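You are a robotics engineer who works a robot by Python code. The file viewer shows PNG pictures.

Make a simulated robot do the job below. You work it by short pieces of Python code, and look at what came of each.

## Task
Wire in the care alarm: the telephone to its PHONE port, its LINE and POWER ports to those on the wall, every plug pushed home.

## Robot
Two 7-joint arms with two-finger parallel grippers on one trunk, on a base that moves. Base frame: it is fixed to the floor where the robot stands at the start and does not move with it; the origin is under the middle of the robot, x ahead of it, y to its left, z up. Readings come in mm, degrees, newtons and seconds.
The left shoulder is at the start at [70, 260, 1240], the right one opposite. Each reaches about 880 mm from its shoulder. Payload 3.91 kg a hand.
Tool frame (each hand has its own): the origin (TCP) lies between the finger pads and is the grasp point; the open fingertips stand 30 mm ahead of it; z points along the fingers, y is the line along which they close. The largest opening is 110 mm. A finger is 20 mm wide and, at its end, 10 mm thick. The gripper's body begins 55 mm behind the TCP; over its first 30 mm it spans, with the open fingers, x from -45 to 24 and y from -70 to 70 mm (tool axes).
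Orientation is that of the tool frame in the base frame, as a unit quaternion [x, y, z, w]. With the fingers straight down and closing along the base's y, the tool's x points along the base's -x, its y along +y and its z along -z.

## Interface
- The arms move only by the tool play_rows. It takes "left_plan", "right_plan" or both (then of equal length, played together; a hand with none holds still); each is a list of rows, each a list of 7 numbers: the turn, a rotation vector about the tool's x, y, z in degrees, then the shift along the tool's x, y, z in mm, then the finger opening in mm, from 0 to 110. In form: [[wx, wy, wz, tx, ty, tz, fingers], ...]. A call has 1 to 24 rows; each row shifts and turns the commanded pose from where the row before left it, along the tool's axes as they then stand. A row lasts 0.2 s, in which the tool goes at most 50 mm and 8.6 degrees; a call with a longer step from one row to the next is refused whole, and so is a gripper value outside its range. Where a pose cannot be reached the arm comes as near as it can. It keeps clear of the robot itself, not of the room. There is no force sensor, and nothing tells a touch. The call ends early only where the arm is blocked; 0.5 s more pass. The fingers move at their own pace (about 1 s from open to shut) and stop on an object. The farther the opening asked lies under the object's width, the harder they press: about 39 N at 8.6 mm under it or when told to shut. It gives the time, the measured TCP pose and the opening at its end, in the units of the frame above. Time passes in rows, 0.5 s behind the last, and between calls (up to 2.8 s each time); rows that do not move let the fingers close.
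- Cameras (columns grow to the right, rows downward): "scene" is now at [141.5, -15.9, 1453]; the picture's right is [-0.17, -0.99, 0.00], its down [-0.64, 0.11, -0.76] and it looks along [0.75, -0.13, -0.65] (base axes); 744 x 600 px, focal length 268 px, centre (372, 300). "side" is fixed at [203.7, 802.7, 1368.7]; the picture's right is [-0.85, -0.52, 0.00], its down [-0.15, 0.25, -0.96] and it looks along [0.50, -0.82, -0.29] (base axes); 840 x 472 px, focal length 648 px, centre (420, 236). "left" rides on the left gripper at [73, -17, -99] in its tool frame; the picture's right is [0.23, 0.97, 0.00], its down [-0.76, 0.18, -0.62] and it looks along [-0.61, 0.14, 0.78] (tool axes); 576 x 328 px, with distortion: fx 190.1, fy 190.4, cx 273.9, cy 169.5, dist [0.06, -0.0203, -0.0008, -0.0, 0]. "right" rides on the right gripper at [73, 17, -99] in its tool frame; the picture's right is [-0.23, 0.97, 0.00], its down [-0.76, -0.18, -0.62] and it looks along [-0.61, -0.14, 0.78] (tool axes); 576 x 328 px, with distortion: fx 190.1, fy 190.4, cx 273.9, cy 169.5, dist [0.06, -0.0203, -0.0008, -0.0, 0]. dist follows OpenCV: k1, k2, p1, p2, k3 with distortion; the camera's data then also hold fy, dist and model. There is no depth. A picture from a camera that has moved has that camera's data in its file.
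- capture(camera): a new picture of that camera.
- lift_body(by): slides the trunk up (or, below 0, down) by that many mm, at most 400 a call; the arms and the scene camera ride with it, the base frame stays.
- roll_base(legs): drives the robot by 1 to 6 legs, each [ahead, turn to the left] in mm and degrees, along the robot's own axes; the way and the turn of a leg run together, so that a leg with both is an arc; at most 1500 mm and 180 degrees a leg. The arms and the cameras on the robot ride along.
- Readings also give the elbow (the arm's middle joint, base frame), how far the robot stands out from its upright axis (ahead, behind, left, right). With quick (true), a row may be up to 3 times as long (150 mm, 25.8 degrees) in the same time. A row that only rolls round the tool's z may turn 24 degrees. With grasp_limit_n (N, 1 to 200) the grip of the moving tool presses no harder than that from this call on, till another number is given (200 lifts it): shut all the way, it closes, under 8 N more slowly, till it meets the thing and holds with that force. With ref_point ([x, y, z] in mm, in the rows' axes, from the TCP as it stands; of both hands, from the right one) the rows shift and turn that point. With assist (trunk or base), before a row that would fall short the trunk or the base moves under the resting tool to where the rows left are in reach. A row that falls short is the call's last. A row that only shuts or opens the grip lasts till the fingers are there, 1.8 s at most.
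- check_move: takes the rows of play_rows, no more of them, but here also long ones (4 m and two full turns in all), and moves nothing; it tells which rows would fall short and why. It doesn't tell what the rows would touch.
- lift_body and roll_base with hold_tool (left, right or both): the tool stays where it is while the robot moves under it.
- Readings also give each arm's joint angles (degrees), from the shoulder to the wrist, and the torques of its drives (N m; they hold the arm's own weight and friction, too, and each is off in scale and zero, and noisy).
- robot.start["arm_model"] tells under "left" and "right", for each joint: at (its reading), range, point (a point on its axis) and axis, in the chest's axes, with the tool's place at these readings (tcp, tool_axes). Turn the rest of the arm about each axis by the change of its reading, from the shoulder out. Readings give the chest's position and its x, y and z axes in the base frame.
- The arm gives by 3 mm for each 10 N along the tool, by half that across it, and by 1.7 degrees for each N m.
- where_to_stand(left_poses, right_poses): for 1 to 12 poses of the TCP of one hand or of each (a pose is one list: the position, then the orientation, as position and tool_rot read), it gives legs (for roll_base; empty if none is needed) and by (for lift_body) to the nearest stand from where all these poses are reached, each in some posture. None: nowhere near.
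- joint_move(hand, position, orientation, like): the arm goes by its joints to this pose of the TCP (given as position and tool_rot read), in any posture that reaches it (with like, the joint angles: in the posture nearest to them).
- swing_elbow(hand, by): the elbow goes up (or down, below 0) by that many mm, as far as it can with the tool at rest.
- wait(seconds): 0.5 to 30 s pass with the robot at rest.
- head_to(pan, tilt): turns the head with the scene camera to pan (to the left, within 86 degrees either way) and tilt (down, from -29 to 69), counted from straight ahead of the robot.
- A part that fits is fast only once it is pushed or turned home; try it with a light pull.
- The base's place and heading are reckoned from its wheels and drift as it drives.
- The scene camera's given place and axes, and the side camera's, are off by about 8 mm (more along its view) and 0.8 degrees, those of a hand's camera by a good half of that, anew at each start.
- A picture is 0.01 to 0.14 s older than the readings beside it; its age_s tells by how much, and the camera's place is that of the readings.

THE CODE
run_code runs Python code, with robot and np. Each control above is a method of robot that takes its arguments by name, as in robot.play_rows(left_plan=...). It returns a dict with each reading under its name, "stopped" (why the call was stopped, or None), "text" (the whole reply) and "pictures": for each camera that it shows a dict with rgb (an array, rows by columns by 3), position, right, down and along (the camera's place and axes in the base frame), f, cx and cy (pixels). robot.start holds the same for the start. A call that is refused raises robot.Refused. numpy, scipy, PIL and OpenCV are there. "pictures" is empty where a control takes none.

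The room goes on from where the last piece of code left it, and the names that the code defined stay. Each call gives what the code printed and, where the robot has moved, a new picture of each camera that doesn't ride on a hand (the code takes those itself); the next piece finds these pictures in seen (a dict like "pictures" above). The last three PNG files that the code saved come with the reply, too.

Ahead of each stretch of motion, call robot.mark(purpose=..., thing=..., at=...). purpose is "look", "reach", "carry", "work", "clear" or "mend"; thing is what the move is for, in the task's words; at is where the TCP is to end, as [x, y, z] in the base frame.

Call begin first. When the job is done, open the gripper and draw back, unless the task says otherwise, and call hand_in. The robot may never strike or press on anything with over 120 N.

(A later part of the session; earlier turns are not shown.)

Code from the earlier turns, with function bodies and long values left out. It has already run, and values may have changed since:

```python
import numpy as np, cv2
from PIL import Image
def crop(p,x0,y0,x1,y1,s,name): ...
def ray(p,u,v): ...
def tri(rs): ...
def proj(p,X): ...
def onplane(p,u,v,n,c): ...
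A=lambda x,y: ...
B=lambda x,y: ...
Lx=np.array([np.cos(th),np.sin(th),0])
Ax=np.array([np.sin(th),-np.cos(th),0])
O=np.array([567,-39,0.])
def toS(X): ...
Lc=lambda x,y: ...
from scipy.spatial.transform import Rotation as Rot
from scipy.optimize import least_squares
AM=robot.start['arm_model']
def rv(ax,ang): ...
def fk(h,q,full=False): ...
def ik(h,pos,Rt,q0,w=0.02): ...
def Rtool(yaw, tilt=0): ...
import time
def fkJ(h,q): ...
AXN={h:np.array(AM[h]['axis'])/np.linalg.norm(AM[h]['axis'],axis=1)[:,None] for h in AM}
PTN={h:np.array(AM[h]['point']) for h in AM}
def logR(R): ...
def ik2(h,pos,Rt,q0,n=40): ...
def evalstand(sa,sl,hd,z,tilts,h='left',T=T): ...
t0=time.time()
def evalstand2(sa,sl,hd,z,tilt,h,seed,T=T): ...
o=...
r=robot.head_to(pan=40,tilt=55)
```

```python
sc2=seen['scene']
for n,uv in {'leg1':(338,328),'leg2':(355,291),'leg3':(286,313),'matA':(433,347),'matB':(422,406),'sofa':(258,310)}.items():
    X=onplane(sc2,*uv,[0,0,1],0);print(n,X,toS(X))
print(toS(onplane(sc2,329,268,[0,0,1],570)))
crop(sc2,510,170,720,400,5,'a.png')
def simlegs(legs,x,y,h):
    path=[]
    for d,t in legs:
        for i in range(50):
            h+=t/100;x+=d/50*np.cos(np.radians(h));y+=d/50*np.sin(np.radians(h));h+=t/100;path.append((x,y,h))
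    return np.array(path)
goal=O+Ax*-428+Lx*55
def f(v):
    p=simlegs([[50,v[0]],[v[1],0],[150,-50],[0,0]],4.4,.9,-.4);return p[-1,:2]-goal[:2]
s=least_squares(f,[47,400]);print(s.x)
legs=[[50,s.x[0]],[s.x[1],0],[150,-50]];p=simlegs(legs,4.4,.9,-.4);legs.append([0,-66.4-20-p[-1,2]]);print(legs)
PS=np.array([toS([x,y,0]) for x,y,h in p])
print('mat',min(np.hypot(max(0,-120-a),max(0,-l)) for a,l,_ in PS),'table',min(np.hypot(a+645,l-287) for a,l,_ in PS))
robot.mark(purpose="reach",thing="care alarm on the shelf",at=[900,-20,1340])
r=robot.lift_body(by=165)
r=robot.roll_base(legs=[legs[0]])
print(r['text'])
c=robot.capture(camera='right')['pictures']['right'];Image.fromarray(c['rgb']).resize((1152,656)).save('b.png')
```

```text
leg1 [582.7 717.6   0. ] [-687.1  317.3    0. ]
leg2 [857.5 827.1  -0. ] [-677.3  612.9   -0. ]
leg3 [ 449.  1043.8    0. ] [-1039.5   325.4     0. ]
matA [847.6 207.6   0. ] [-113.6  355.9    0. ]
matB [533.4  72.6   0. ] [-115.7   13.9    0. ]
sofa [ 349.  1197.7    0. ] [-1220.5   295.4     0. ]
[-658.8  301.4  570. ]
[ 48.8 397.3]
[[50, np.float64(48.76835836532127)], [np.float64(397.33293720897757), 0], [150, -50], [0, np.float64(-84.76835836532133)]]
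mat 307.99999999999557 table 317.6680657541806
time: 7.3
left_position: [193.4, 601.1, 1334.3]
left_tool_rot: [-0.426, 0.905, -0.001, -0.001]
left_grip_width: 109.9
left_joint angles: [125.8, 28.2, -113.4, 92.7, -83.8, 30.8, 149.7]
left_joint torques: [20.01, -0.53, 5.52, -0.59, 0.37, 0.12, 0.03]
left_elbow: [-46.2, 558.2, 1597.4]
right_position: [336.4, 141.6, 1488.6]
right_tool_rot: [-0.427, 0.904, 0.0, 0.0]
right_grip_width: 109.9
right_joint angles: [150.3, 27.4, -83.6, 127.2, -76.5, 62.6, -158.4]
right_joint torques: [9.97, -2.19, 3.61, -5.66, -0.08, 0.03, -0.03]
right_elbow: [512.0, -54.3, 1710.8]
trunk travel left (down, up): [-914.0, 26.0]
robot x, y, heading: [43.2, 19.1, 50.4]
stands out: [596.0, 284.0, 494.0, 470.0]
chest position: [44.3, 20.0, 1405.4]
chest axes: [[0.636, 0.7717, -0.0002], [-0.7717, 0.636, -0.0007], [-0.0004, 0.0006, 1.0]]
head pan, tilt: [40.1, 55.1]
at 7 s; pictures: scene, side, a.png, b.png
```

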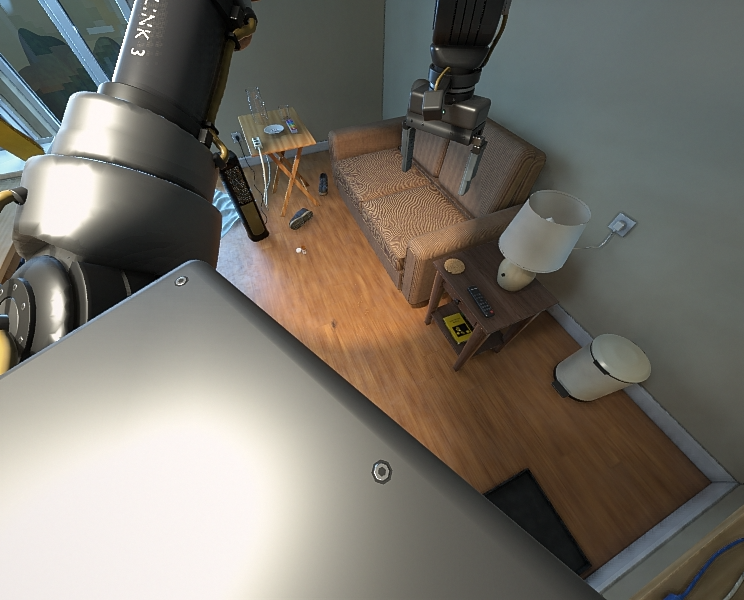

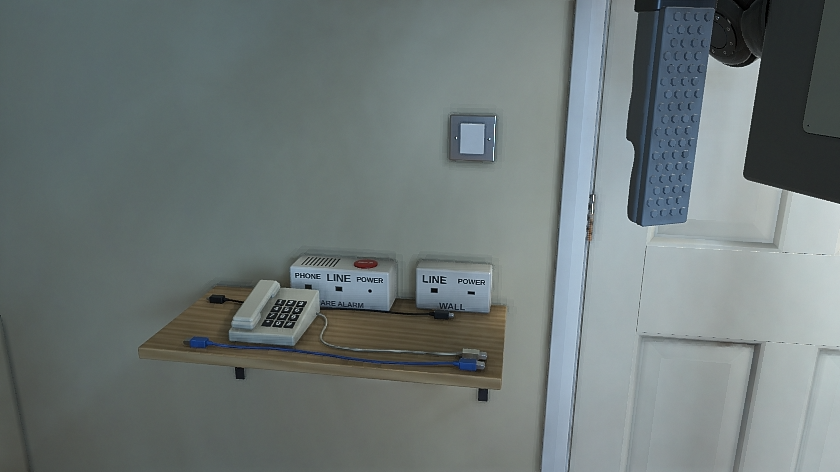

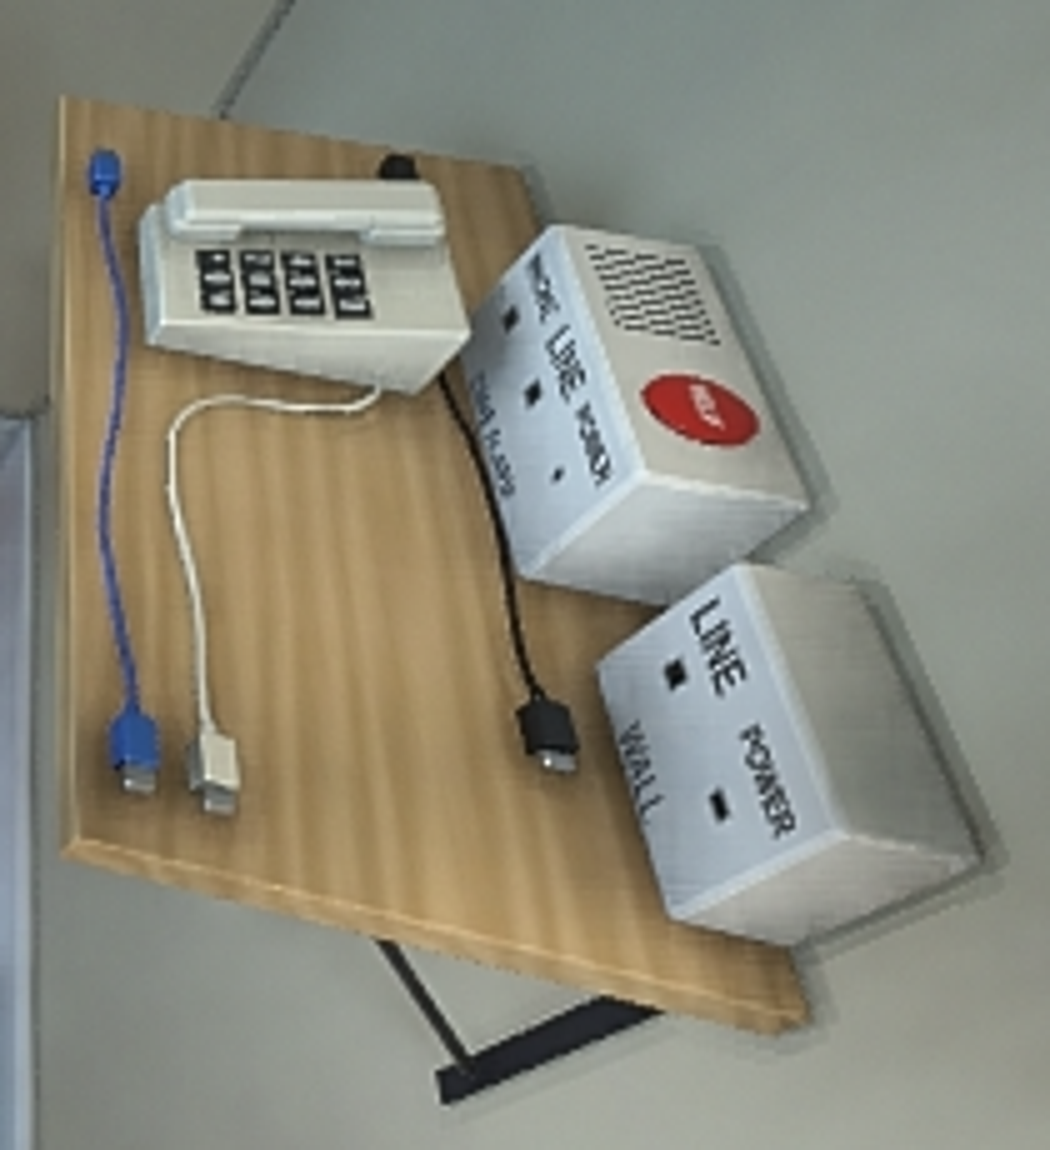

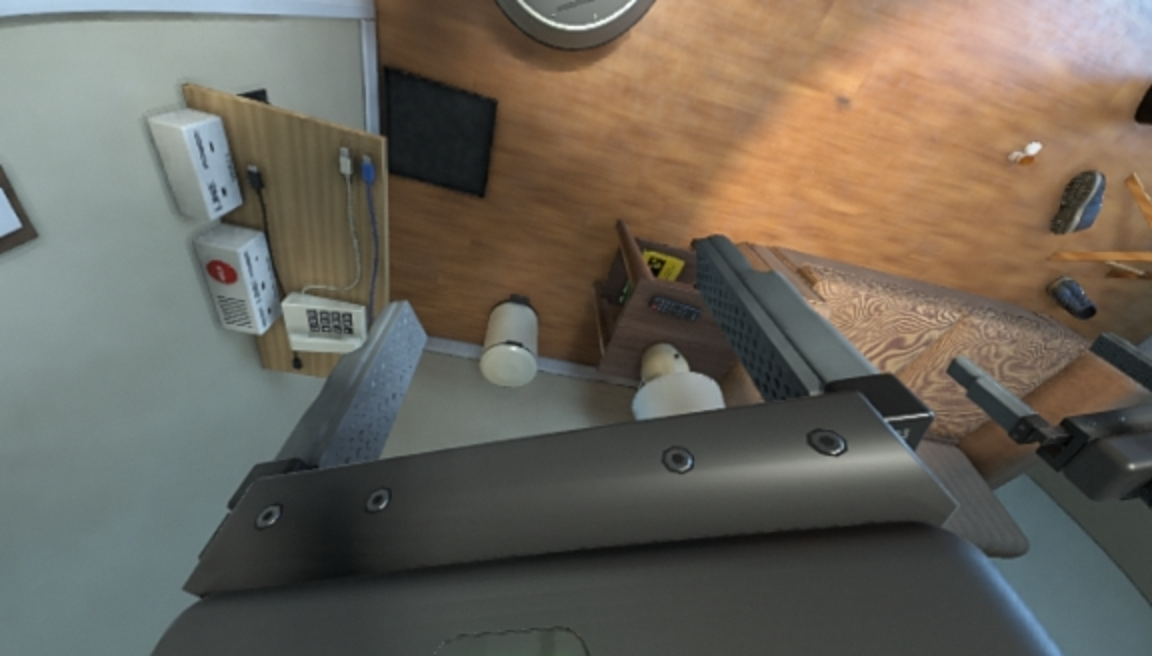

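```python
cR1=c; side1=seen['side']
x,y,h=r['robot x, y, heading']
goal=O+Ax*-430+Lx*58
def mk(v): return [[v[1],v[0]],[150,-50]]
s=least_squares(lambda v:simlegs(mk(v),x,y,h)[-1,:2]-goal[:2],[0,400]);legs=mk(s.x.tolist())
p=simlegs(legs,x,y,h);legs.append([0,float(-66.4-20-p[-1,2])]);print(legs)
PS=np.array([toS([x,y,0]) for x,y,h in p])
print('mat',min(np.hypot(max(0,-120-a),max(0,-l)) for a,l,_ in PS),'table',min(np.hypot(a+650,l-292) for a,l,_ in PS))
r=robot.roll_base(legs=legs)
print(r['text'])
r=robot.head_to(pan=32,tilt=52)
```

```text
[[407.6179283605764, -3.7070884286176535], [150, -50], [0, -83.0929115713827]]
mat 310.00000000001785 table 321.17907777430787
time: 16.1
left_position: [715.8, -155.5, 1335.6]
left_tool_rot: [0.697, 0.717, 0.001, -0.001]
left_grip_width: 109.9
left_joint angles: [125.7, 28.2, -113.2, 92.8, -83.9, 30.8, 149.8]
left_joint torques: [19.34, -0.81, 5.58, -2.14, 0.34, 0.09, 0.03]
left_elbow: [865.9, 32.2, 1594.9]
right_position: [306.5, 96.8, 1488.0]
right_tool_rot: [0.698, 0.716, 0.001, 0.001]
right_grip_width: 109.9
right_joint angles: [150.3, 27.3, -83.5, 127.2, -76.5, 62.5, -158.4]
right_joint torques: [9.72, -2.31, 3.82, -5.71, 0.04, -0.05, -0.01]
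right_elbow: [44.4, 129.5, 1709.5]
trunk travel left (down, up): [-914.0, 26.0]
robot x, y, heading: [447.3, 380.3, -88.2]
stands out: [596.0, 284.0, 492.0, 471.0]
chest position: [446.4, 381.0, 1404.2]
chest axes: [[0.0277, -0.9996, -0.0002], [0.9996, 0.0277, 0.0002], [-0.0002, -0.0002, 1.0]]
head pan, tilt: [40.1, 55.1]
at 17 s; pictures: scene, side
```

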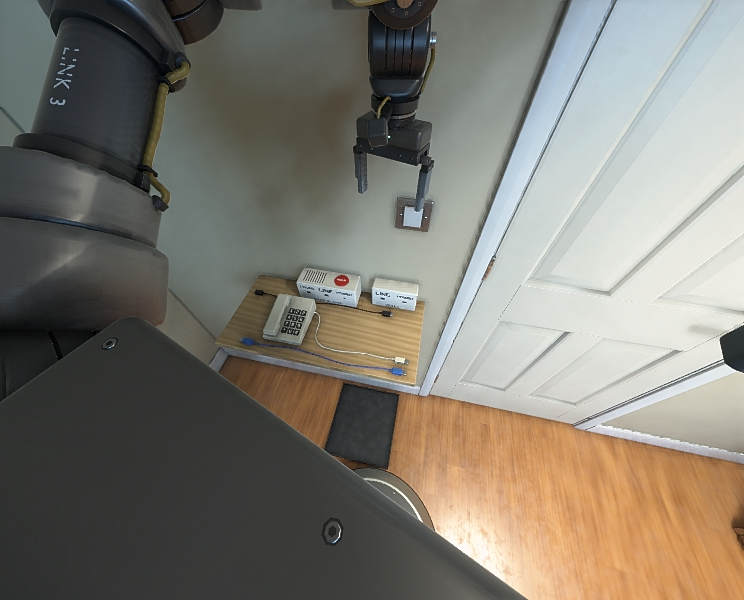

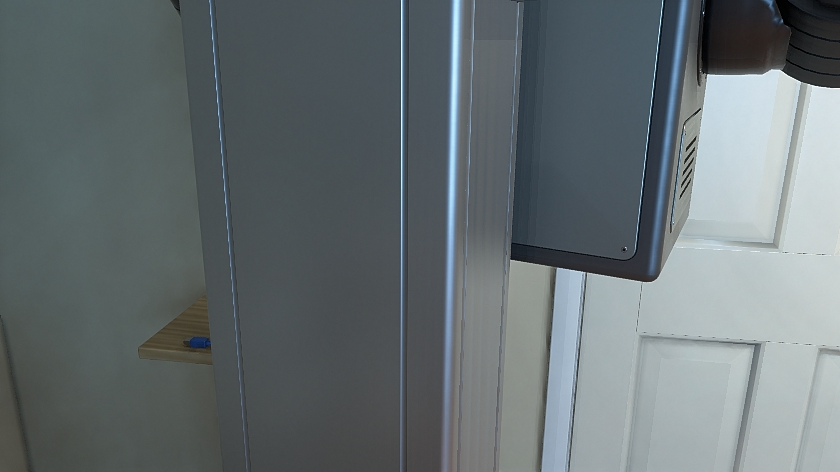

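```python
sc3=seen['scene']
cL=robot.capture(camera='left')['pictures']['left'];cR=robot.capture(camera='right')['pictures']['right']
crop(sc3,205,255,435,395,6,'a.png')
Image.fromarray(cL['rgb']).resize((1152,656),Image.BICUBIC).save('b.png')
Image.fromarray(cR['rgb']).resize((1152,656),Image.BICUBIC).save('c.png')
```

```text
at 17 s; pictures: a.png, b.png, c.png
```

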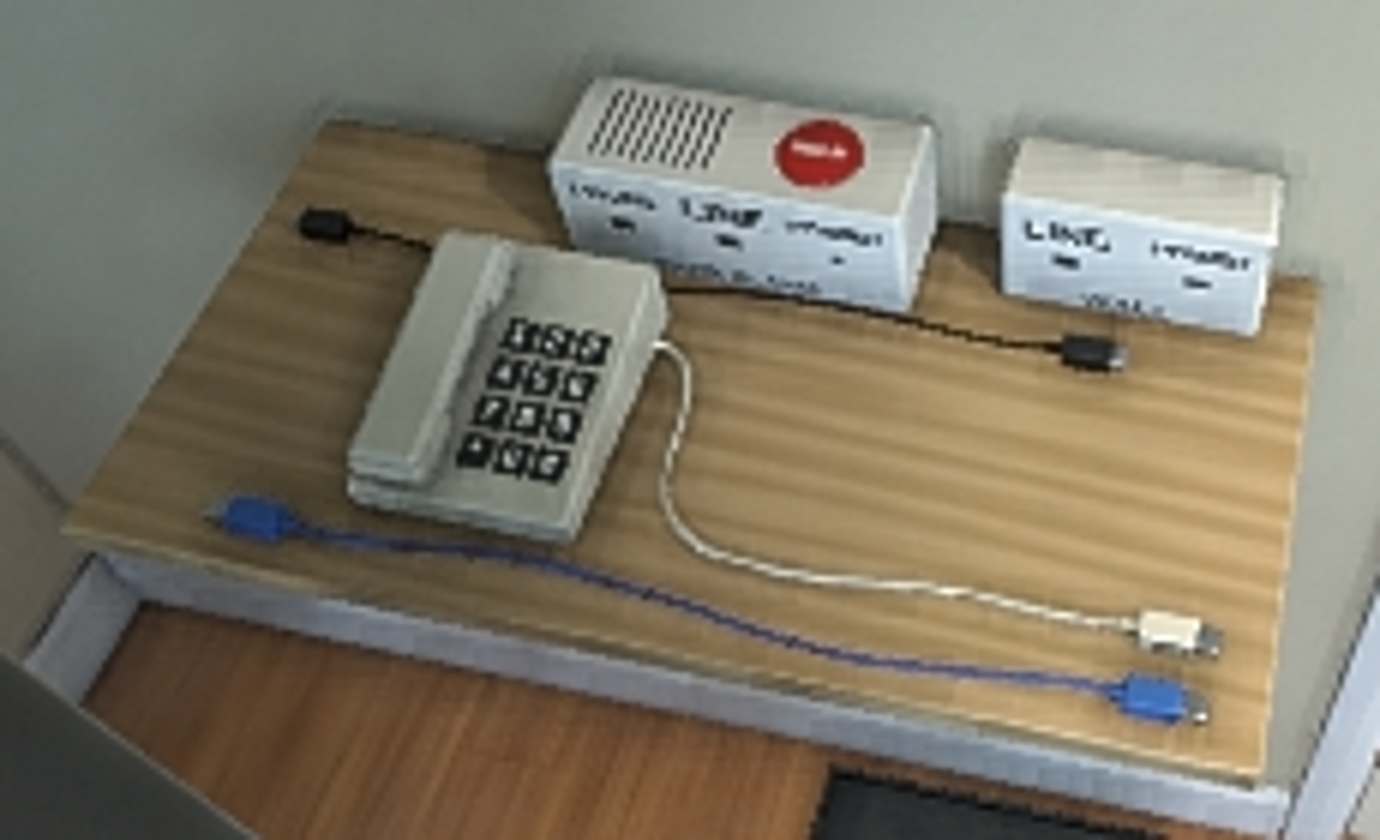

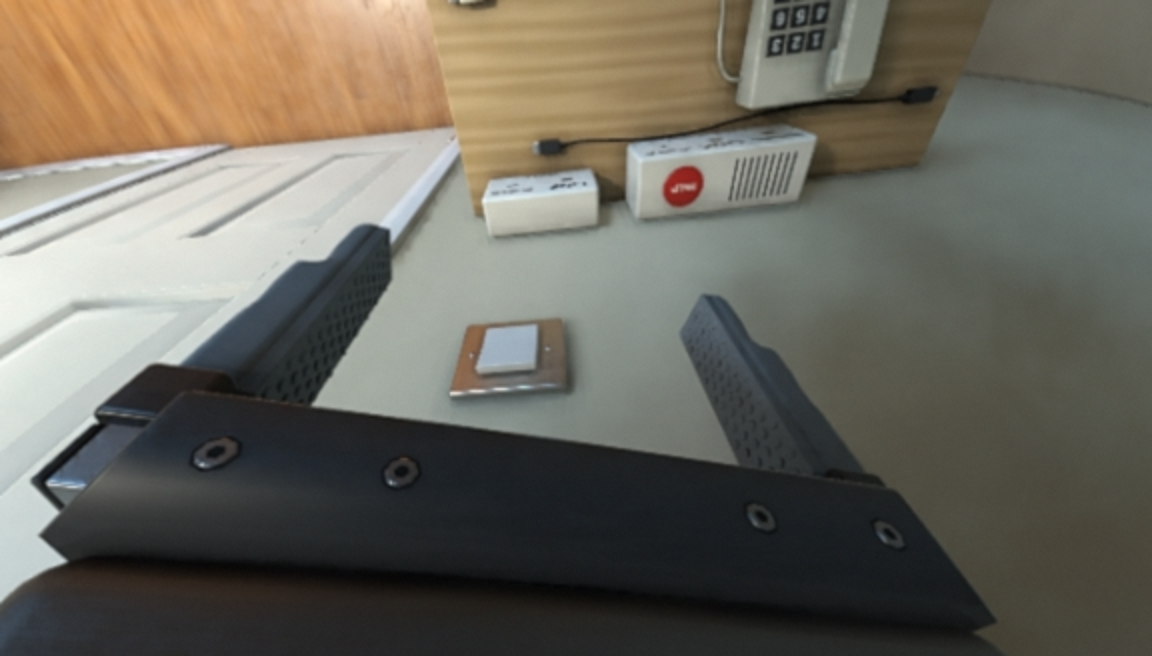

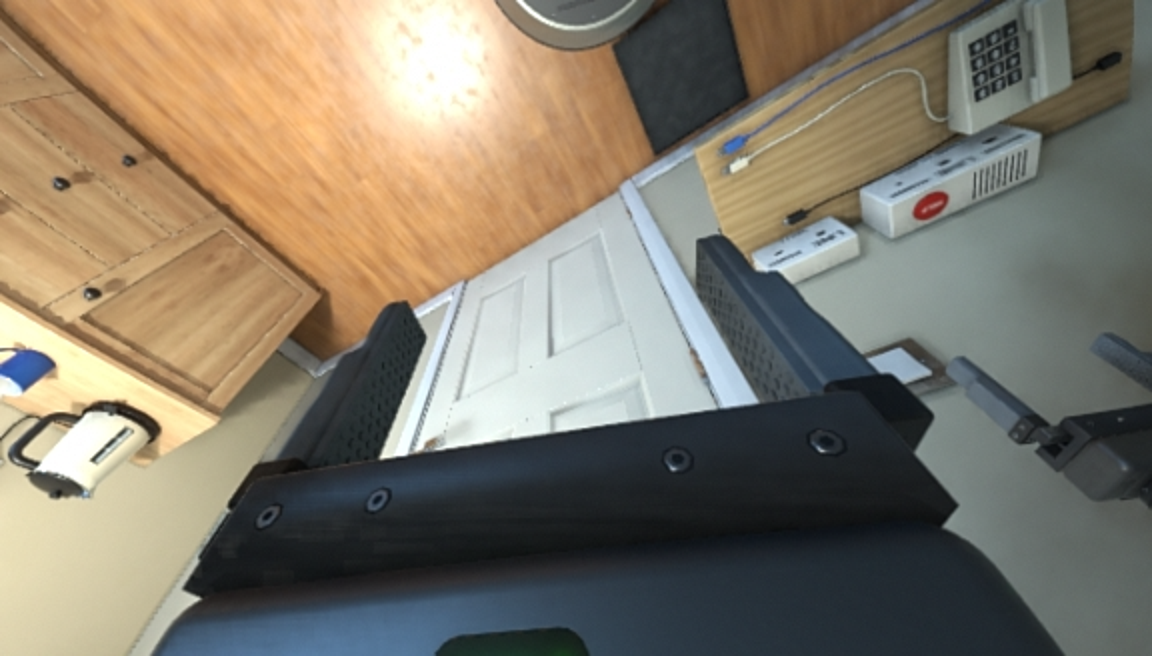

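```python
C=lambda x,y:(205+x/6-.5,255+y/6-.5)
H=lambda x,y:(x/2-.5,y/2-.5)
pp={'shelfBL':((330,122),(918,163),(1130,95)),'shelfBR':((1318,282),(476,215),None),'shelfFR':((1258,775),None,(694,152)),'shelfFL':((62,526),None,None),
'help':((820,153),(684,187),(930,206)),'alarmTFL':((551,160),(817,135),(1042,135)),'alarmTFR':((897,214),(634,159),(888,208)),
'wallTFL':((1003,194),(598,189),(858,237)),'wallTFR':((1274,244),(483,200),None),
'blackR':((1086,351),(551,147),(797,217)),'blackL':((326,226),(919,95),(1108,62)),'white':((1171,632),None,(739,164)),'blueR':((1153,698),None,(735,144)),'blueL':((256,518),None,None),
'phoneBR':((658,265),(751,110),(970,135)),'phoneFR':((566,522),None,(962,33)),'PHONE':((622,225),None,(990,141)),'LINE':((730,242),None,(943,164)),'WLINE':((1066,262),None,(820,233)),'WPOWER':((1197,284),None,(779,254))}
for k,(a,b,c) in pp.items():
    rs=[ray(sc3,*C(*a))]
    if b: rs.append(ray(cL,*H(*b)))
    if c: rs.append(ray(cR,*H(*c)))
    if len(rs)>1:
        X,e=tri(rs);print(k,toS(X),e)
    else: print(k,'plane',toS(onplane(sc3,*C(*a),[0,0,1],866)))
```

```text
shelfBL [328.4 600.7 839. ] [7.5, 5.0, 6.8]
shelfBR [276.6 -30.2 879.4] [5.0, 5.0]
shelfFR [ 11.5 -20.6 807.5] [0.4, 0.4]
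shelfFL plane [ 12.7 603.5 866. ]
help [272.2 250.6 932.1] [9.3, 4.5, 6.8]
alarmTFL [238.8 393.7 936.9] [9.7, 4.9, 8.6]
alarmTFR [225.6 190.3 944.6] [14.6, 7.3, 8.6]
wallTFL [253.3 142.5 942.2] [9.8, 4.5, 7.7]
wallTFR [233.9   2.5 958.1] [4.5, 4.5]
blackR [212.5  90.  863.8] [8.4, 3.8, 5.1]
blackL [237.6 554.8 851.4] [10.0, 4.7, 10.9]
white [ 65.4  32.  840.3] [0.3, 0.3]
blueR [ 29.5  36.9 838.3] [0.4, 0.4]
blueL plane [ 34.3 506.9 866. ]
phoneBR [208.1 332.1 895.2] [7.9, 3.7, 7.1]
phoneFR [ 79.3 361.9 832.3] [2.5, 2.5]
PHONE [295.5 404.5 818.7] [2.1, 2.1]
LINE [287.9 330.7 825.5] [1.5, 1.5]
WLINE [290.8 120.6 841.9] [1.9, 1.9]
WPOWER [283.7  41.5 849. ] [0.8, 0.8]
at 17 s; pictures: none, as the robot has not moved
```

```python
# working frame S: a into wall, l left, z up (rough, to be refined)
O=O+Lx*-18+Ax*3
RS=np.c_[Ax,Lx,[0,0,1]]   # S -> base
def toB(p): return O+RS@np.array(p,float)
def chest(r): return np.array(r['chest position']),np.array(r['chest axes']).T
def ikS(r,p,Rs,seed,h='left'):
    c,Rc=chest(r);return ik2(h,Rc.T@(toB(p)-c),Rc.T@RS@Rs,seed)
def fkS(r,q,h='left'):
    c,Rc=chest(r);pos,Rt,J,pp=fkJ(h,q);return toS(c+Rc@pos),RS.T@Rc@Rt,np.array([toS(c+Rc@x) for x in pp])
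q0=np.array(r['left_joint angles'])
print(fkS(r,q0)[0],toS(r['left_position']))
for tgt,yaw,tilt in [([110,280,1040],0,20),([60,250,1080],0,20)]:
    q1,e,m=ikS(r,tgt,Rtool(yaw,tilt),[30,5,0,70,0,-85,10]);print(q1,e,m)
    for t in np.linspace(0,1,11):
        p,Rt,pp=fkS(r,q0+(q1-q0)*t);print(round(t,1),p,Rt[:,2].round(2).tolist(),pp[3],pp[5])
```

```text
[ 162.   108.5 1335.7] [ 163.4  108.1 1335.5]
[   3.9    7.7   13.3  126.6    9.  -112.6    1.6] 7.990524598695744e-10 2.4132094956676724
0.0 [ 162.   108.5 1335.7] [-0.0, -0.0, -1.0] [  51.5  325.8 1597.8] [ 162.4  108.7 1525.7]
0.1 [ 150.1    6.3 1288.9] [0.07, -0.22, -0.97] [  80.6  298.7 1540.9] [ 137.5   48.4 1473.7]
0.2 [ 118.1  -91.6 1273.2] [0.07, -0.51, -0.86] [  98.7  277.2 1476.8] [ 104.5    4.8 1436.4]
0.3 [  88.  -165.8 1292.7] [0.08, -0.76, -0.64] [ 104.6  261.9 1407.8] [  73.6  -20.8 1414.6]
0.4 [  83.4 -201.8 1333.7] [0.16, -0.92, -0.37] [  97.6  253.2 1336.9] [  53.2  -27.9 1404. ]
0.5 [ 114.7 -192.3 1368.7] [0.35, -0.92, -0.15] [  77.4  251.1 1266.9] [  47.9  -16.6 1396.6]
0.6 [ 170.8 -138.1 1369.2] [0.6, -0.79, -0.08] [  44.   255.6 1200.8] [  56.1   12.7 1383.6]
0.7 [ 223.1  -48.  1320.9] [0.8, -0.56, -0.19] [  -1.9  266.  1141.6] [  70.7   59.2 1358. ]
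0.8 [ 239.6   63.4 1231.6] [0.84, -0.31, -0.45] [ -59.2  281.7 1092.2] [  80.8  121.5 1318.2]
0.9 [ 201.2  178.3 1127.5] [0.66, -0.1, -0.74] [-126.3  301.7 1055.6] [  75.   196.7 1268.4]
1.0 [ 110.  280. 1040.] [0.34, 0.0, -0.94] [-200.6  324.6 1034.2] [  45.1  280.  1218.6]
[   2.5   14.6    0.8  138.4   12.7 -123.    13.4] 4.1754080468898765e-09 -8.043610913418362
0.0 [ 162.   108.5 1335.7] [-0.0, -0.0, -1.0] [  51.5  325.8 1597.8] [ 162.4  108.7 1525.7]
0.1 [ 152.1   14.9 1279.9] [0.08, -0.21, -0.98] [  81.3  303.1 1538.9] [ 137.5   54.  1465.3]
0.2 [ 120.6  -76.8 1254.8] [0.1, -0.48, -0.87] [  99.6  286.  1473.2] [ 102.5   15.  1420.2]
0.3 [  87.8 -147.5 1264.9] [0.11, -0.74, -0.67] [ 105.4  275.1 1403.4] [  66.8   -7.5 1391.7]
0.4 [  75.9 -182.5 1298.3] [0.2, -0.89, -0.41] [  98.1  270.6 1332.3] [  38.7  -13.4 1376.6]
0.5 [  95.  -174.6 1330.1] [0.38, -0.9, -0.2] [  77.6  272.6 1262.9] [  22.8   -3.  1368.3]
0.6 [ 135.7 -124.8 1334.4] [0.61, -0.78, -0.13] [  44.1  280.8 1198.1] [  18.9   22.9 1359.5]
0.7 [ 173.3  -42.1 1298.2] [0.8, -0.56, -0.24] [  -1.5  294.7 1140.8] [  22.    63.4 1344. ]
0.8 [ 180.6   59.  1228.3] [0.82, -0.3, -0.48] [ -57.7  313.8 1093.9] [  24.4  116.8 1319.8]
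0.9 [ 141.9  161.5 1146.8] [0.65, -0.1, -0.75] [-122.8  336.8 1059.9] [  17.5  180.4 1289.2]
1.0 [  60.  250. 1080.] [0.34, 0.0, -0.94] [-194.2  362.7 1040.9] [  -4.9  250.  1258.6]
at 17 s; pictures: none, as the robot has not moved
```

```python
from scipy.spatial.transform import Slerp
from scipy.interpolate import PchipInterpolator
last=r
def poseS(r,h='left'):
    return toS(r[h+'_position']),RS.T@Rot.from_quat(r[h+'_tool_rot']).as_matrix()
def ytr(R):
    y=R[:,1];yaw=np.degrees(np.arctan2(-y[0],y[1]));roll=np.degrees(np.arcsin(y[2]))
    z=rv([0,0,1],-np.radians(yaw))@R[:,2];return np.array([yaw,np.degrees(np.arctan2(z[0],-z[2])),roll])
def plan(p0,R0,g0,wps,step=35,rot=7.5,ease=True,nmin=1):
    # wps: (pos,R,grip); smooth path through them
    Ps=np.array([p0]+[w[0] for w in wps],float);Rs=Rot.from_matrix([R0]+[w[1] for w in wps]);G=[g0]+[w[2] for w in wps]
    c=[0]
    for i in range(len(wps)):
        c.append(c[-1]+max(np.linalg.norm(Ps[i+1]-Ps[i])/step,np.degrees((Rs[i].inv()*Rs[i+1]).magnitude())/rot,1e-3))
    c=np.array(c);fp=PchipInterpolator(c,Ps);fr=Slerp(c,Rs)
    n=max(nmin,int(np.ceil(c[-1]))+(1 if ease and c[-1]>2 else 0))
    while True:
        w=np.ones(n)
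        if ease and n>3: w[0]=w[-1]=0.5
        ts=np.clip(np.cumsum(w)/w.sum()*c[-1],0,c[-1])
        rows=[];p,R=np.array(p0,float),R0
        for t in ts:
            pn=fp(t);Rn=fr(t).as_matrix()
            rows.append([*np.degrees(Rot.from_matrix(R.T@Rn).as_rotvec()),*(R.T@(pn-p)),float(np.interp(t,c,G))]);p,R=pn,Rn
        a=np.array(rows)
        if np.linalg.norm(a[:,:3],axis=1).max()<8.5 and np.linalg.norm(a[:,3:6],axis=1).max()<49.5: break
        n+=1
    return np.round(a,3).tolist()
p0,R0=poseS(last);print(p0,ytr(R0))
rows=plan(p0,R0,110,[([110,280,1040],Rtool(0,20),60)],step=45,rot=8)
print(len(rows));print(robot.check_move(left_plan=rows)['text'])
rows=plan(p0,R0,110,[([110,280,1040],Rtool(0,20),60),([200,555,950],Rtool(90,10),50)],step=45,rot=8)
print(len(rows));print(robot.check_move(left_plan=rows)['text'])
```

```text
[ 163.4  108.1 1335.5] [-22.   -0.2   0. ]
9
left hand would fall short: row 5, 6, 7 (row 5: joint 5, 7 at its end (1 is at the shoulder); short by 11.0 mm and 1.0 degrees; another posture of the arm reaches the last pose; with assist the robot looks for a place from which the rows are in reach)
23
left hand would fall short: row 5, 6, 7, 10, 11, 12, 13, 14, 16, 18, 20, 22 (row 5: joint 5, 7 at its end (1 is at the shoulder); short by 21.0 mm and 2.0 degrees; another posture of the arm reaches the last pose; with assist the robot looks for a place from which the rows are in reach)
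at 17 s; pictures: scene, side
```

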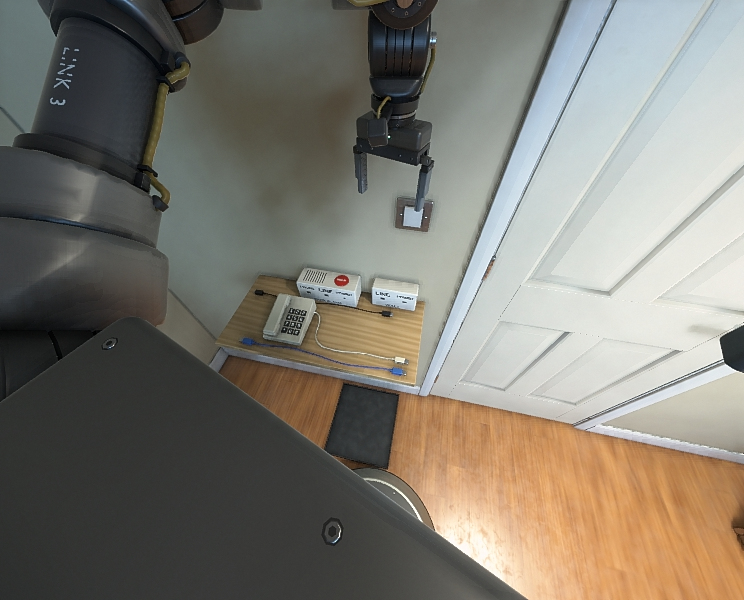

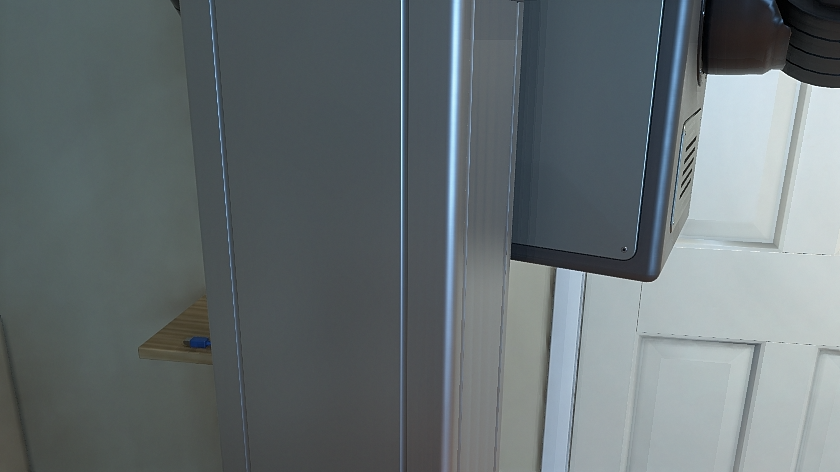

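```python
rg=np.array(AM['left']['range'])
def trace(p,Rs,seed,n=90):
    q,e,m=ikS(last,p,Rs,seed);c,Rc=chest(last);pos=Rc.T@(toB(p)-c);Rt=Rc.T@RS@Rs
    out=[];d0=None
    for i in range(n):
        pp_,R_,J,pp=fkJ('left',q);d=np.linalg.svd(J)[2][-1]
        if d0 is None:
            if fkJ('left',q+d)[3][3][2]>pp[3][2]: d=-d
        elif d@d0<0: d=-d
        d0=d;q=q+4*d
        for k in range(2):
            p_,R_,J,pp=fkJ('left',q);q=q+np.linalg.pinv(J)@np.r_[pos-p_,np.degrees(logR(Rt@R_.T))*4]
        out.append((q.copy(),pp[3][2]+c[2],min((q-rg[:,0]).min(),(rg[:,1]-q).min())))
        if q[2]>5:break
    return out
for p,y,t in [([170,300,990],0,30),([170,300,1020],-20,30),([170,250,1000],-30,25),([170,400,1000],0,30),([180,200,1000],-20,35)]:
    o=trace(p,Rtool(y,t),last['left_joint angles'])
    print(p,y,t,'min margin',round(min(x[2] for x in o),1))
    for x in o[::10]+[o[-1]]: print('  ',x[0],round(x[1]),round(x[2]))
```

```text
[170, 300, 990] 0 30 min margin -15.6
   [  72.3   63.1 -106.6  112.8  -46.7  -46.6  149.3] 1337 23
   [ 50.2  63.9 -75.4 112.1 -56.6 -49.5 143.4] 1288 27
   [ 29.6  59.  -44.3 111.2 -67.6 -53.4 137. ] 1231 16
   [ 15.7  46.6 -14.7 109.7 -83.  -60.1 128.6] 1157 1
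   [ 13.   32.2   5.7 107.6 -99.6 -67.9 122.3] 1102 -16
[170, 300, 1020] -20 30 min margin -11.0
   [  77.3   70.5 -109.4  115.6  -36.5  -35.6  121.7] 1362 28
   [ 53.9  71.3 -78.5 115.2 -45.6 -37.2 118.2] 1322 29
   [ 31.6  67.6 -47.6 114.6 -55.9 -39.4 114.4] 1276 28
   [ 15.5  56.8 -17.6 113.4 -71.8 -43.7 109. ] 1206 12
   [ 12.1  39.1   7.2 111.1 -95.  -51.5 103.4] 1127 -11
   [ 12.1  39.1   7.2 111.1 -95.  -51.5 103.4] 1127 -11
[170, 250, 1000] -30 25 min margin -22.2
   [  77.4   62.2 -109.3  110.6  -40.3  -29.7  118.7] 1351 33
   [ 56.   63.2 -78.3 109.8 -52.2 -32.7 113.6] 1300 32
   [ 35.9  58.6 -47.5 108.6 -65.3 -36.8 108.3] 1242 19
   [ 22.3  46.8 -18.3 106.6 -83.  -43.9 102.2] 1170 1
   [  19.5   30.     6.3  103.2 -106.2  -54.8   97.9] 1108 -22
   [  19.5   30.     6.3  103.2 -106.2  -54.8   97.9] 1108 -22
[170, 400, 1000] 0 30 min margin 11.2
   [  73.8   77.9 -110.6  111.7  -33.4  -37.9  130.9] 1365 32
   [ 48.7  78.6 -80.1 111.5 -38.9 -39.1 127.9] 1340 33
   [ 24.2  76.3 -49.5 111.1 -45.1 -40.6 124.5] 1311 33
   [  4.3  68.2 -18.6 110.3 -55.8 -43.7 118.7] 1258 28
   [ -1.3  52.7   5.6 108.7 -72.8 -50.2 110. ] 1178 11
[180, 200, 1000] -20 35 min margin -1.7
   [  73.6   55.6 -108.3  112.4  -34.9  -46.6  129.2] 1329 32
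   [ 52.4  56.9 -77.4 111.8 -45.7 -49.5 121.2] 1269 32
   [ 32.5  51.8 -46.6 111.  -57.  -53.4 112.5] 1205 27
   [ 18.5  38.9 -17.3 109.7 -71.1 -59.8 101.2] 1130 13
   [ 14.4  22.2   6.2 108.  -85.7 -68.2  89. ] 1075 -2
at 17 s; pictures: none, as the robot has not moved
```

```python
def longrows(p,R,wps):
    rows=[]
    for pn,Rn,g in wps:
        pn=np.array(pn,float);rows.append([*np.degrees(Rot.from_matrix(R.T@Rn).as_rotvec()),*(R.T@(pn-p)),g]);p,R=pn,Rn
    return np.round(rows,3).tolist()
def chk(wps,p=None,R=None):
    p,R=poseS(last);return robot.check_move(left_plan=longrows(p,R,wps))['text']
Wp=lambda a,l,z,y,t,g=50:([a,l,z],Rtool(y,t),g)
for via in [[Wp(150,300,1100,-20,20),Wp(170,400,1020,0,30)],[Wp(150,300,1060,-20,25),Wp(170,480,1020,10,25),Wp(200,560,1000,45,20)],[Wp(150,300,1060,-20,25),Wp(200,600,1020,10,15)]]:
  for t in (0,15,30):
    w=via+[Wp(205,570,960,90,t),Wp(210,570,885,90,t),Wp(205,560,980,90,t),Wp(160,400,980,45,t),Wp(170,255,930,0,t),Wp(205,255,930,0,t)]
    print(len(via),t,chk(w))
```

```text
2 0 left hand would fall short: row 5, 6 (row 5: joint 5, 7 at its end (1 is at the shoulder); short by 7.0 mm and 0.0 degrees; another posture of the arm reaches the last pose; with assist the robot looks for a place from which the rows are in reach)
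2 15 left hand would fall short: row 3, 5, 6, 7 (row 3: joint 5, 7 at its end (1 is at the shoulder); short by 43.0 mm and 23.0 degrees; another posture of the arm reaches the last pose; with assist the robot looks for a place from which the rows are in reach)
2 30 left hand would fall short: row 3 (row 3: joint 5, 7 at its end (1 is at the shoulder); short by 75.0 mm and 38.0 degrees; another posture of the arm reaches the last pose; with assist the robot looks for a place from which the rows are in reach)
3 0 left hand would fall short: row 6, 7 (row 6: joint 5, 7 at its end (1 is at the shoulder); short by 5.0 mm and 0.0 degrees; another posture of the arm reaches the last pose; with assist the robot looks for a place from which the rows are in reach)
3 15 left hand would fall short: row 4, 6, 7, 8 (row 4: joint 5, 7 at its end (1 is at the shoulder); short by 5.0 mm and 7.0 degrees; another posture of the arm reaches the last pose; with assist the robot looks for a place from which the rows are in reach)
3 30 left hand would fall short: row 4 (row 4: joint 5, 7 at its end (1 is at the shoulder); short by 12.0 mm and 17.0 degrees; another posture of the arm reaches the last pose; with assist the robot looks for a place from which the rows are in reach)
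2 0 left hand would fall short: row 5, 6 (row 5: joint 5, 7 at its end (1 is at the shoulder); short by 5.0 mm and 0.0 degrees; another posture of the arm reaches the last pose; with assist the robot looks for a place from which the rows are in reach)
2 15 left hand would fall short: row 3, 5, 6, 7 (row 3: joint 5, 7 at its end (1 is at the shoulder); short by 3.0 mm and 4.0 degrees; another posture of the arm reaches the last pose; with assist the robot looks for a place from which the rows are in reach)
2 30 left hand would fall short: row 3 (row 3: joint 5, 7 at its end (1 is at the shoulder); short by 11.0 mm and 13.0 degrees; another posture of the arm reaches the last pose; with assist the robot looks for a place from which the rows are in reach)
at 17 s; pictures: scene, side
```

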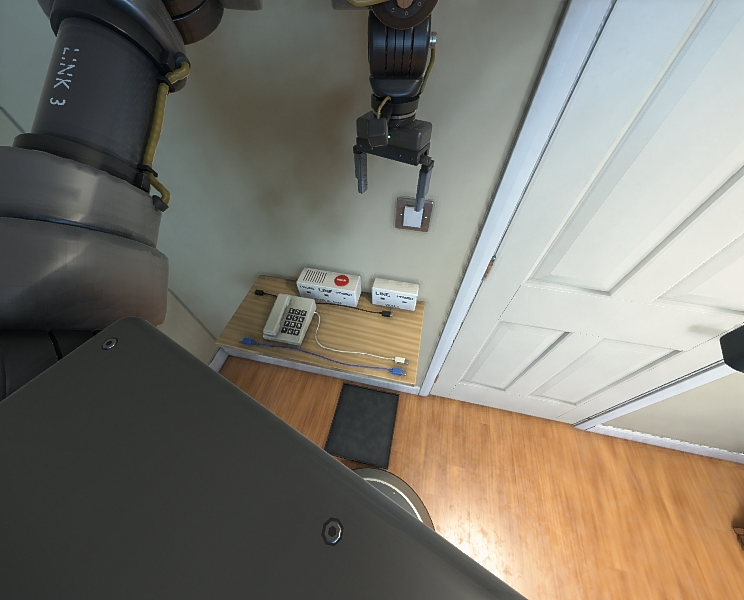

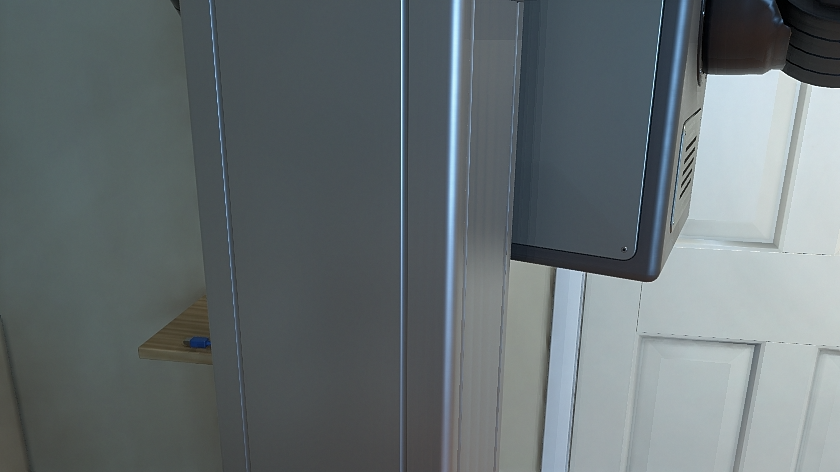

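```python
def lincheck(qa,qb):
    ps=[fkS(last,qa+(qb-qa)*t) for t in np.linspace(0,1,21)]
    P_=np.array([p[0] for p in ps]);d=P_[-1]-P_[0];L=np.linalg.norm(d)
    tt=np.clip((P_-P_[0])@d/max(L*L,1),0,1);dev=np.linalg.norm(P_-P_[0]-tt[:,None]*d,axis=1).max()
    cs=np.array([[x,y,z] for x in(-45,95) for y in(-70,70) for z in(-55,-130)]+[[0,65,30],[0,-65,30]])
    allp=np.concatenate([p[0]+cs@p[1].T for p in ps])
    return dict(dev=round(dev),maxa=round(allp[:,0].max()),minz=round(allp[:,2].min()),sink=round(min(P_[0,2],P_[-1,2])-P_[:,2].min()),minl=round(P_[:,1].min()))
q0=np.array(last['left_joint angles'])
for tg,y,t in [([60,330,1020],0,25),([60,450,1020],45,20),([120,520,1020],80,10),([60,520,1020],80,10),([180,560,1020],90,10)]:
    qb,e,m=ikS(last,tg,Rtool(y,t),[20,10,0,90,0,-90,10+y]);print(tg,y,qb,round(m),'direct',lincheck(q0,qb))
    for st,ys,ts in [([60,300,1150],-25,10),([80,380,1080],-10,20)]:
        qa,e,m=ikS(last,st,Rtool(ys,ts),q0);print('    ',st,qa,round(m),lincheck(qa,qb))
```

```text
[60, 330, 1020] 0 [  -7.9    4.5   19.3  133.7   20.8 -103.5  -14.4] 10 direct {'dev': 344, 'maxa': 274, 'minz': 993, 'sink': 0, 'minl': -213}
     [60, 300, 1150] [ 119.7   66.4 -127.6  138.8  -70.7   -8.9  155.3] 5 {'dev': 409, 'maxa': 234, 'minz': 993, 'sink': 0, 'minl': -65}
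     [80, 380, 1080] [  96.3   84.5 -115.9  132.5  -62.9  -29.3  143.8] 12 {'dev': 393, 'maxa': 242, 'minz': 993, 'sink': 0, 'minl': 37}
[60, 450, 1020] 45 [  -7.2   13.4   31.6  126.1    8.  -111.1   31.2] 4 direct {'dev': 295, 'maxa': 318, 'minz': 992, 'sink': 0, 'minl': -181}
     [60, 300, 1150] [ 119.7   66.4 -127.6  138.8  -70.7   -8.9  155.3] 5 {'dev': 381, 'maxa': 271, 'minz': 992, 'sink': 0, 'minl': -25}
     [80, 380, 1080] [  96.3   84.5 -115.9  132.5  -62.9  -29.3  143.8] 12 {'dev': 365, 'maxa': 278, 'minz': 992, 'sink': 0, 'minl': 100}
[120, 520, 1020] 80 [   9.    19.7   42.1  103.5   -0.5 -118.    57.7] -3 direct {'dev': 268, 'maxa': 420, 'minz': 990, 'sink': 0, 'minl': -150}
     [60, 300, 1150] [ 119.7   66.4 -127.6  138.8  -70.7   -8.9  155.3] 5 {'dev': 416, 'maxa': 384, 'minz': 990, 'sink': 0, 'minl': 21}
     [80, 380, 1080] [  96.3   84.5 -115.9  132.5  -62.9  -29.3  143.8] 12 {'dev': 401, 'maxa': 383, 'minz': 990, 'sink': 0, 'minl': 173}
[60, 520, 1020] 80 [   2.3   15.4   46.7  114.     1.3 -121.1   53.4] -6 direct {'dev': 278, 'maxa': 384, 'minz': 990, 'sink': 0, 'minl': -164}
     [60, 300, 1150] [ 119.7   66.4 -127.6  138.8  -70.7   -8.9  155.3] 5 {'dev': 410, 'maxa': 346, 'minz': 990, 'sink': 0, 'minl': 3}
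     [80, 380, 1080] [  96.3   84.5 -115.9  132.5  -62.9  -29.3  143.8] 12 {'dev': 395, 'maxa': 348, 'minz': 990, 'sink': 0, 'minl': 147}
[180, 560, 1020] 90 [  17.2   26.9   40.7   85.7   -3.7 -112.3   68.6] 3 direct {'dev': 268, 'maxa': 477, 'minz': 990, 'sink': 0, 'minl': -119}
     [60, 300, 1150] [ 119.7   66.4 -127.6  138.8  -70.7   -8.9  155.3] 5 {'dev': 434, 'maxa': 442, 'minz': 990, 'sink': 0, 'minl': 60}
     [80, 380, 1080] [  96.3   84.5 -115.9  132.5  -62.9  -29.3  143.8] 12 {'dev': 420, 'maxa': 435, 'minz': 990, 'sink': 0, 'minl': 226}
at 17 s; pictures: none, as the robot has not moved
```

```python
w=[Wp(110,240,1010,-15,25),Wp(150,420,1000,-50,5),Wp(210,545,950,-90,-20),Wp(215,555,885,-90,-20),Wp(205,555,980,-90,-20),Wp(160,400,980,-135,-20),Wp(170,240,930,-180,-20),Wp(200,240,925,-180,-20),Wp(170,240,980,-180,-20),
Wp(185,100,960,-90,15),Wp(185,100,885,-90,15),Wp(170,60,930,0,15),Wp(228,45,925,0,15),Wp(60,50,950,-90,15),Wp(60,40,885,-90,15),Wp(150,360,960,0,15),Wp(200,360,925,0,15),Wp(40,500,960,-90,-15),Wp(34,505,885,-90,-15),Wp(100,350,980,-160,-15),Wp(200,300,925,-180,-15),Wp(40,40,960,-90,15),Wp(30,40,885,-90,15),Wp(228,115,925,0,15)]
print(len(w))
print(chk(w[:13]));print(chk([w[0]]+w[12:]))
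q=np.array(last['left_joint angles'])
for p,R,g in w:
    q,e,m=ikS(last,p,R,q);print(p,ytr(R)[:2],q,round(m),fkS(last,q)[2][3])
```

```text
24
every row is in reach
every row is in reach
[110, 240, 1010] [-15.  25.] [  79.7   57.6 -113.   123.7  -53.7  -44.7  152.8] 19 [  45.1  490.7 1352.8]
[150, 420, 1000] [-50.   5.] [  83.1   73.9 -111.8   97.6  -57.    -5.1   84.3] 27 [ -19.9  572.4 1377.8]
[210, 545, 950] [-90. -20.] [  76.4   60.3 -117.3   64.1  -61.5   -7.5   30.8] 22 [  31.6  507.8 1341.5]
[215, 555, 885] [-90. -20.] [  64.1   53.4 -112.8   48.   -54.4   -3.2   25. ] 30 [  36.   475.7 1286. ]
[205, 555, 980] [-90. -20.] [  80.2   64.1 -116.1   68.5  -65.6   -9.3   29.9] 18 [  20.7  526.7 1359.4]
[160, 400, 980] [-135.  -20.] [  82.1   62.8 -117.2  103.   -62.9  -30.1   16.9] 21 [  26.9  519.5 1363.9]
[170, 240, 930] [-180.  -20.] [  72.6   48.8 -112.    99.5  -48.4  -35.3  -23.7] 35 [  62.   442.5 1313. ]
[200, 240, 925] [-180.  -20.] [  70.7   47.9 -108.1   92.5  -47.9  -32.   -29.4] 36 [  62.   437.5 1305.1]
[170, 240, 980] [-180.  -20.] [  77.9   51.1 -109.7  105.9  -57.4  -34.2  -18. ] 27 [  63.6  453.  1340.5]
[185, 100, 960] [-90.  15.] [ 72.1  36.5 -97.4  80.4 -56.1  -4.5  63. ] 28 [  84.6  362.6 1302.4]
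[185, 100, 885] [-90.  15.] [  65.8   31.8 -101.    68.9  -47.6   -2.7   56.8] 36 [  74.4  337.9 1261.4]
[170, 60, 930] [-0. 15.] [ 62.5  24.2 -85.   78.  -72.  -37.1 159.3] 12 [  69.   289.6 1242.2]
[228, 45, 925] [-0. 15.] [ 65.   19.2 -86.   60.  -65.1 -30.6 145.8] 19 [  71.6  254.4 1252.1]
[60, 50, 950] [-90.  15.] [  71.2   32.4 -103.7  102.1  -53.7  -19.7   84.4] 30 [  84.9  337.9 1290.1]
[60, 40, 885] [-90.  15.] [  64.4   28.7 -105.    91.3  -46.7  -20.1   76.2] 37 [  70.6  319.7 1248.1]
[150, 360, 960] [-0. 15.] [ 63.7  68.5 -95.7 104.6 -52.8 -28.4 140.8] 31 [  -8.1  551.5 1328.1]
[200, 360, 925] [-0. 15.] [ 61.7  62.3 -95.3  89.2 -47.8 -22.9 132.7] 36 [  10.9  522.3 1306.2]
[40, 500, 960] [-90. -15.] [  70.7   78.6 -111.1  109.3  -64.9  -25.5   52.4] 19 [ -50.3  595.1 1360.6]
[34, 505, 885] [-90. -15.] [  57.4   72.7 -109.8   98.9  -51.4  -26.8   46.7] 33 [ -37.4  576.3 1320.8]
[100, 350, 980] [-160.  -15.] [  76.5   65.9 -111.4  116.7  -61.   -34.5   -1.3] 23 [  11.9  535.7 1351.8]
[200, 300, 925] [-180.  -15.] [  70.7   54.5 -107.9   90.5  -47.3  -23.7  -36.3] 37 [  45.5  476.4 1315.8]
[40, 40, 960] [-90.  15.] [  69.6   31.4 -100.   105.6  -58.1  -22.6   88.4] 26 [  83.   331.5 1282.1]
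[30, 40, 885] [-90.  15.] [  62.    29.  -103.4   96.2  -48.3  -25.    78.7] 36 [  64.8  324.2 1236.8]
[228, 115, 925] [-0. 15.] [ 64.8  29.6 -88.4  70.9 -63.5 -29.6 146.9] 20 [  75.3  323.2 1259.6]
at 17 s; pictures: scene, side
```

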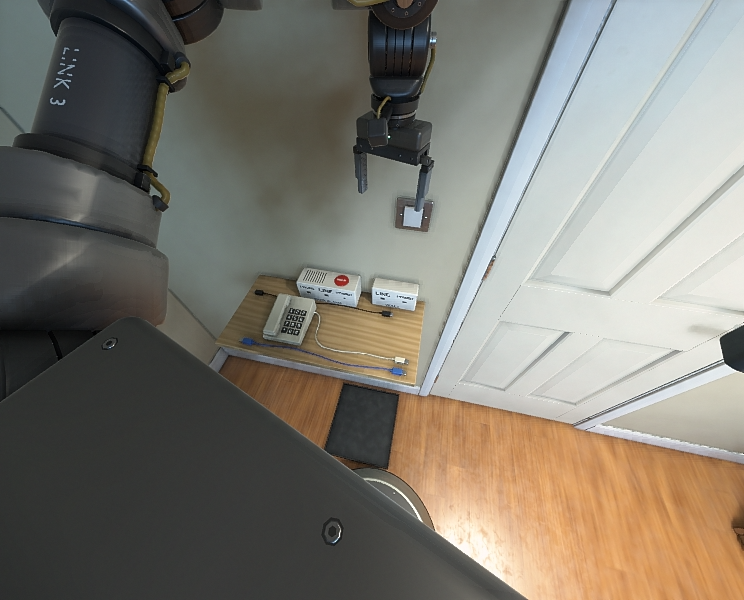

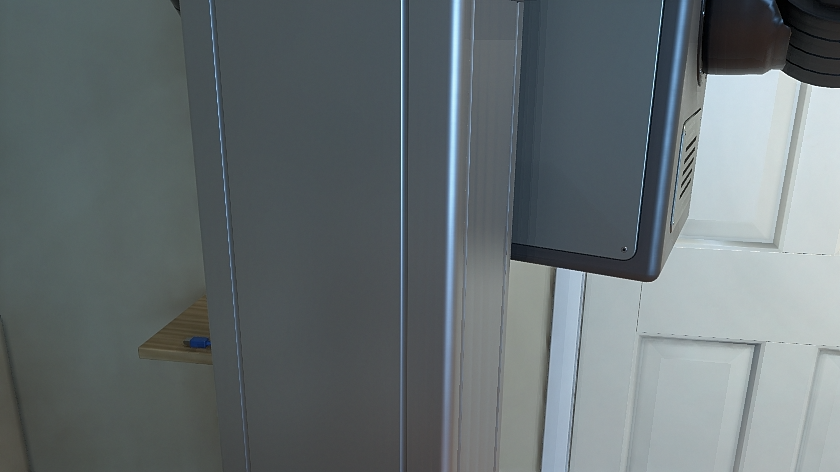

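```python
cmd=list(poseS(last))+[110.]
V=[]
def snap(name=None,s=2.5):
    rr=robot.capture(camera='left');p=rr['pictures']['left']
    global last
    if 'left_position' in rr: last=rr
    p['tcp']=np.array(last['left_position']);p['R']=Rot.from_quat(last['left_tool_rot']).as_matrix();p['grip']=last['left_grip_width']
    V.append(p)
    if name: Image.fromarray(p['rgb'][::-1,::-1]).resize((int(576*s),int(328*s)),Image.BICUBIC).save(name)
    return p
def status():
    p,R=poseS(last);print('meas',np.round(p,2).tolist(),np.round(ytr(R),2).tolist(),'cmd',np.round(cmd[0],2).tolist(),np.round(ytr(cmd[1]),2).tolist(),'grip',last['left_grip_width'],'stopped',last['stopped'],'\n q',last['left_joint angles'],'tau',last['left_joint torques'],'chest z',last['chest position'][2],'t',last['time'])
def go(wps,step=35,rot=7.5,ease=True,nmin=1,extra=[],**kw):
    global last,cmd
    rows=plan(cmd[0],cmd[1],cmd[2],wps,step,rot,ease,nmin)+extra
    assert len(rows)<=24,len(rows)
    last=robot.play_rows(left_plan=rows,**kw)
    cmd=[np.array(wps[-1][0],float),wps[-1][1],rows[-1][6]]
    print(len(rows),'rows');status()
def mark(purpose,thing,p): robot.mark(purpose=purpose,thing=thing,at=[round(float(x),1) for x in toB(p)])
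cL['tcp']=np.array(last['left_position']);cL['R']=Rot.from_quat(last['left_tool_rot']).as_matrix();V.append(cL)
mark('reach',"power lead's plug for the care alarm",[215,555,885])
go([Wp(115,205,1005,-22,25,110)],step=42)
p=snap('a.png')
print({k:v for k,v in p.items() if k!='rgb'})
```

```text
10 rows
meas [114.54, 204.87, 1002.8] [-21.79, 25.32, -0.07] cmd [115.0, 205.0, 1005.0] [-22.0, 25.0, 0.0] grip 109.9 stopped None 
 q [85.8, 51.5, -122.9, 121.7, -45.4, -42.7, 148.0] tau [15.42, 3.44, 4.79, 3.8, 0.59, -0.28, 0.12] chest z 1402.1 t 19.8
{'position': array([ 764. ,   35.4, 1062.1]), 'right': array([ 1. ,  0.2, -0.1]), 'down': array([ 0.2, -0.4,  0.9]), 'along': array([ 0.2, -0.9, -0.4]), 'f': 190.1, 'cx': 273.9, 'cy': 169.5, 'fy': 190.4, 'dist': array([ 0.1, -0. , -0. , -0. ,  0. ]), 'model': 'radial', 'age_s': 0.044, 'tcp': array([ 785.3,  -71.9, 1002.8]), 'R': array([[-0. ,  1. ,  0. ],
       [ 0.9,  0. , -0.4],
       [-0.4, -0. , -0.9]]), 'grip': 109.9}
at 20 s; pictures: scene, side, a.png
```

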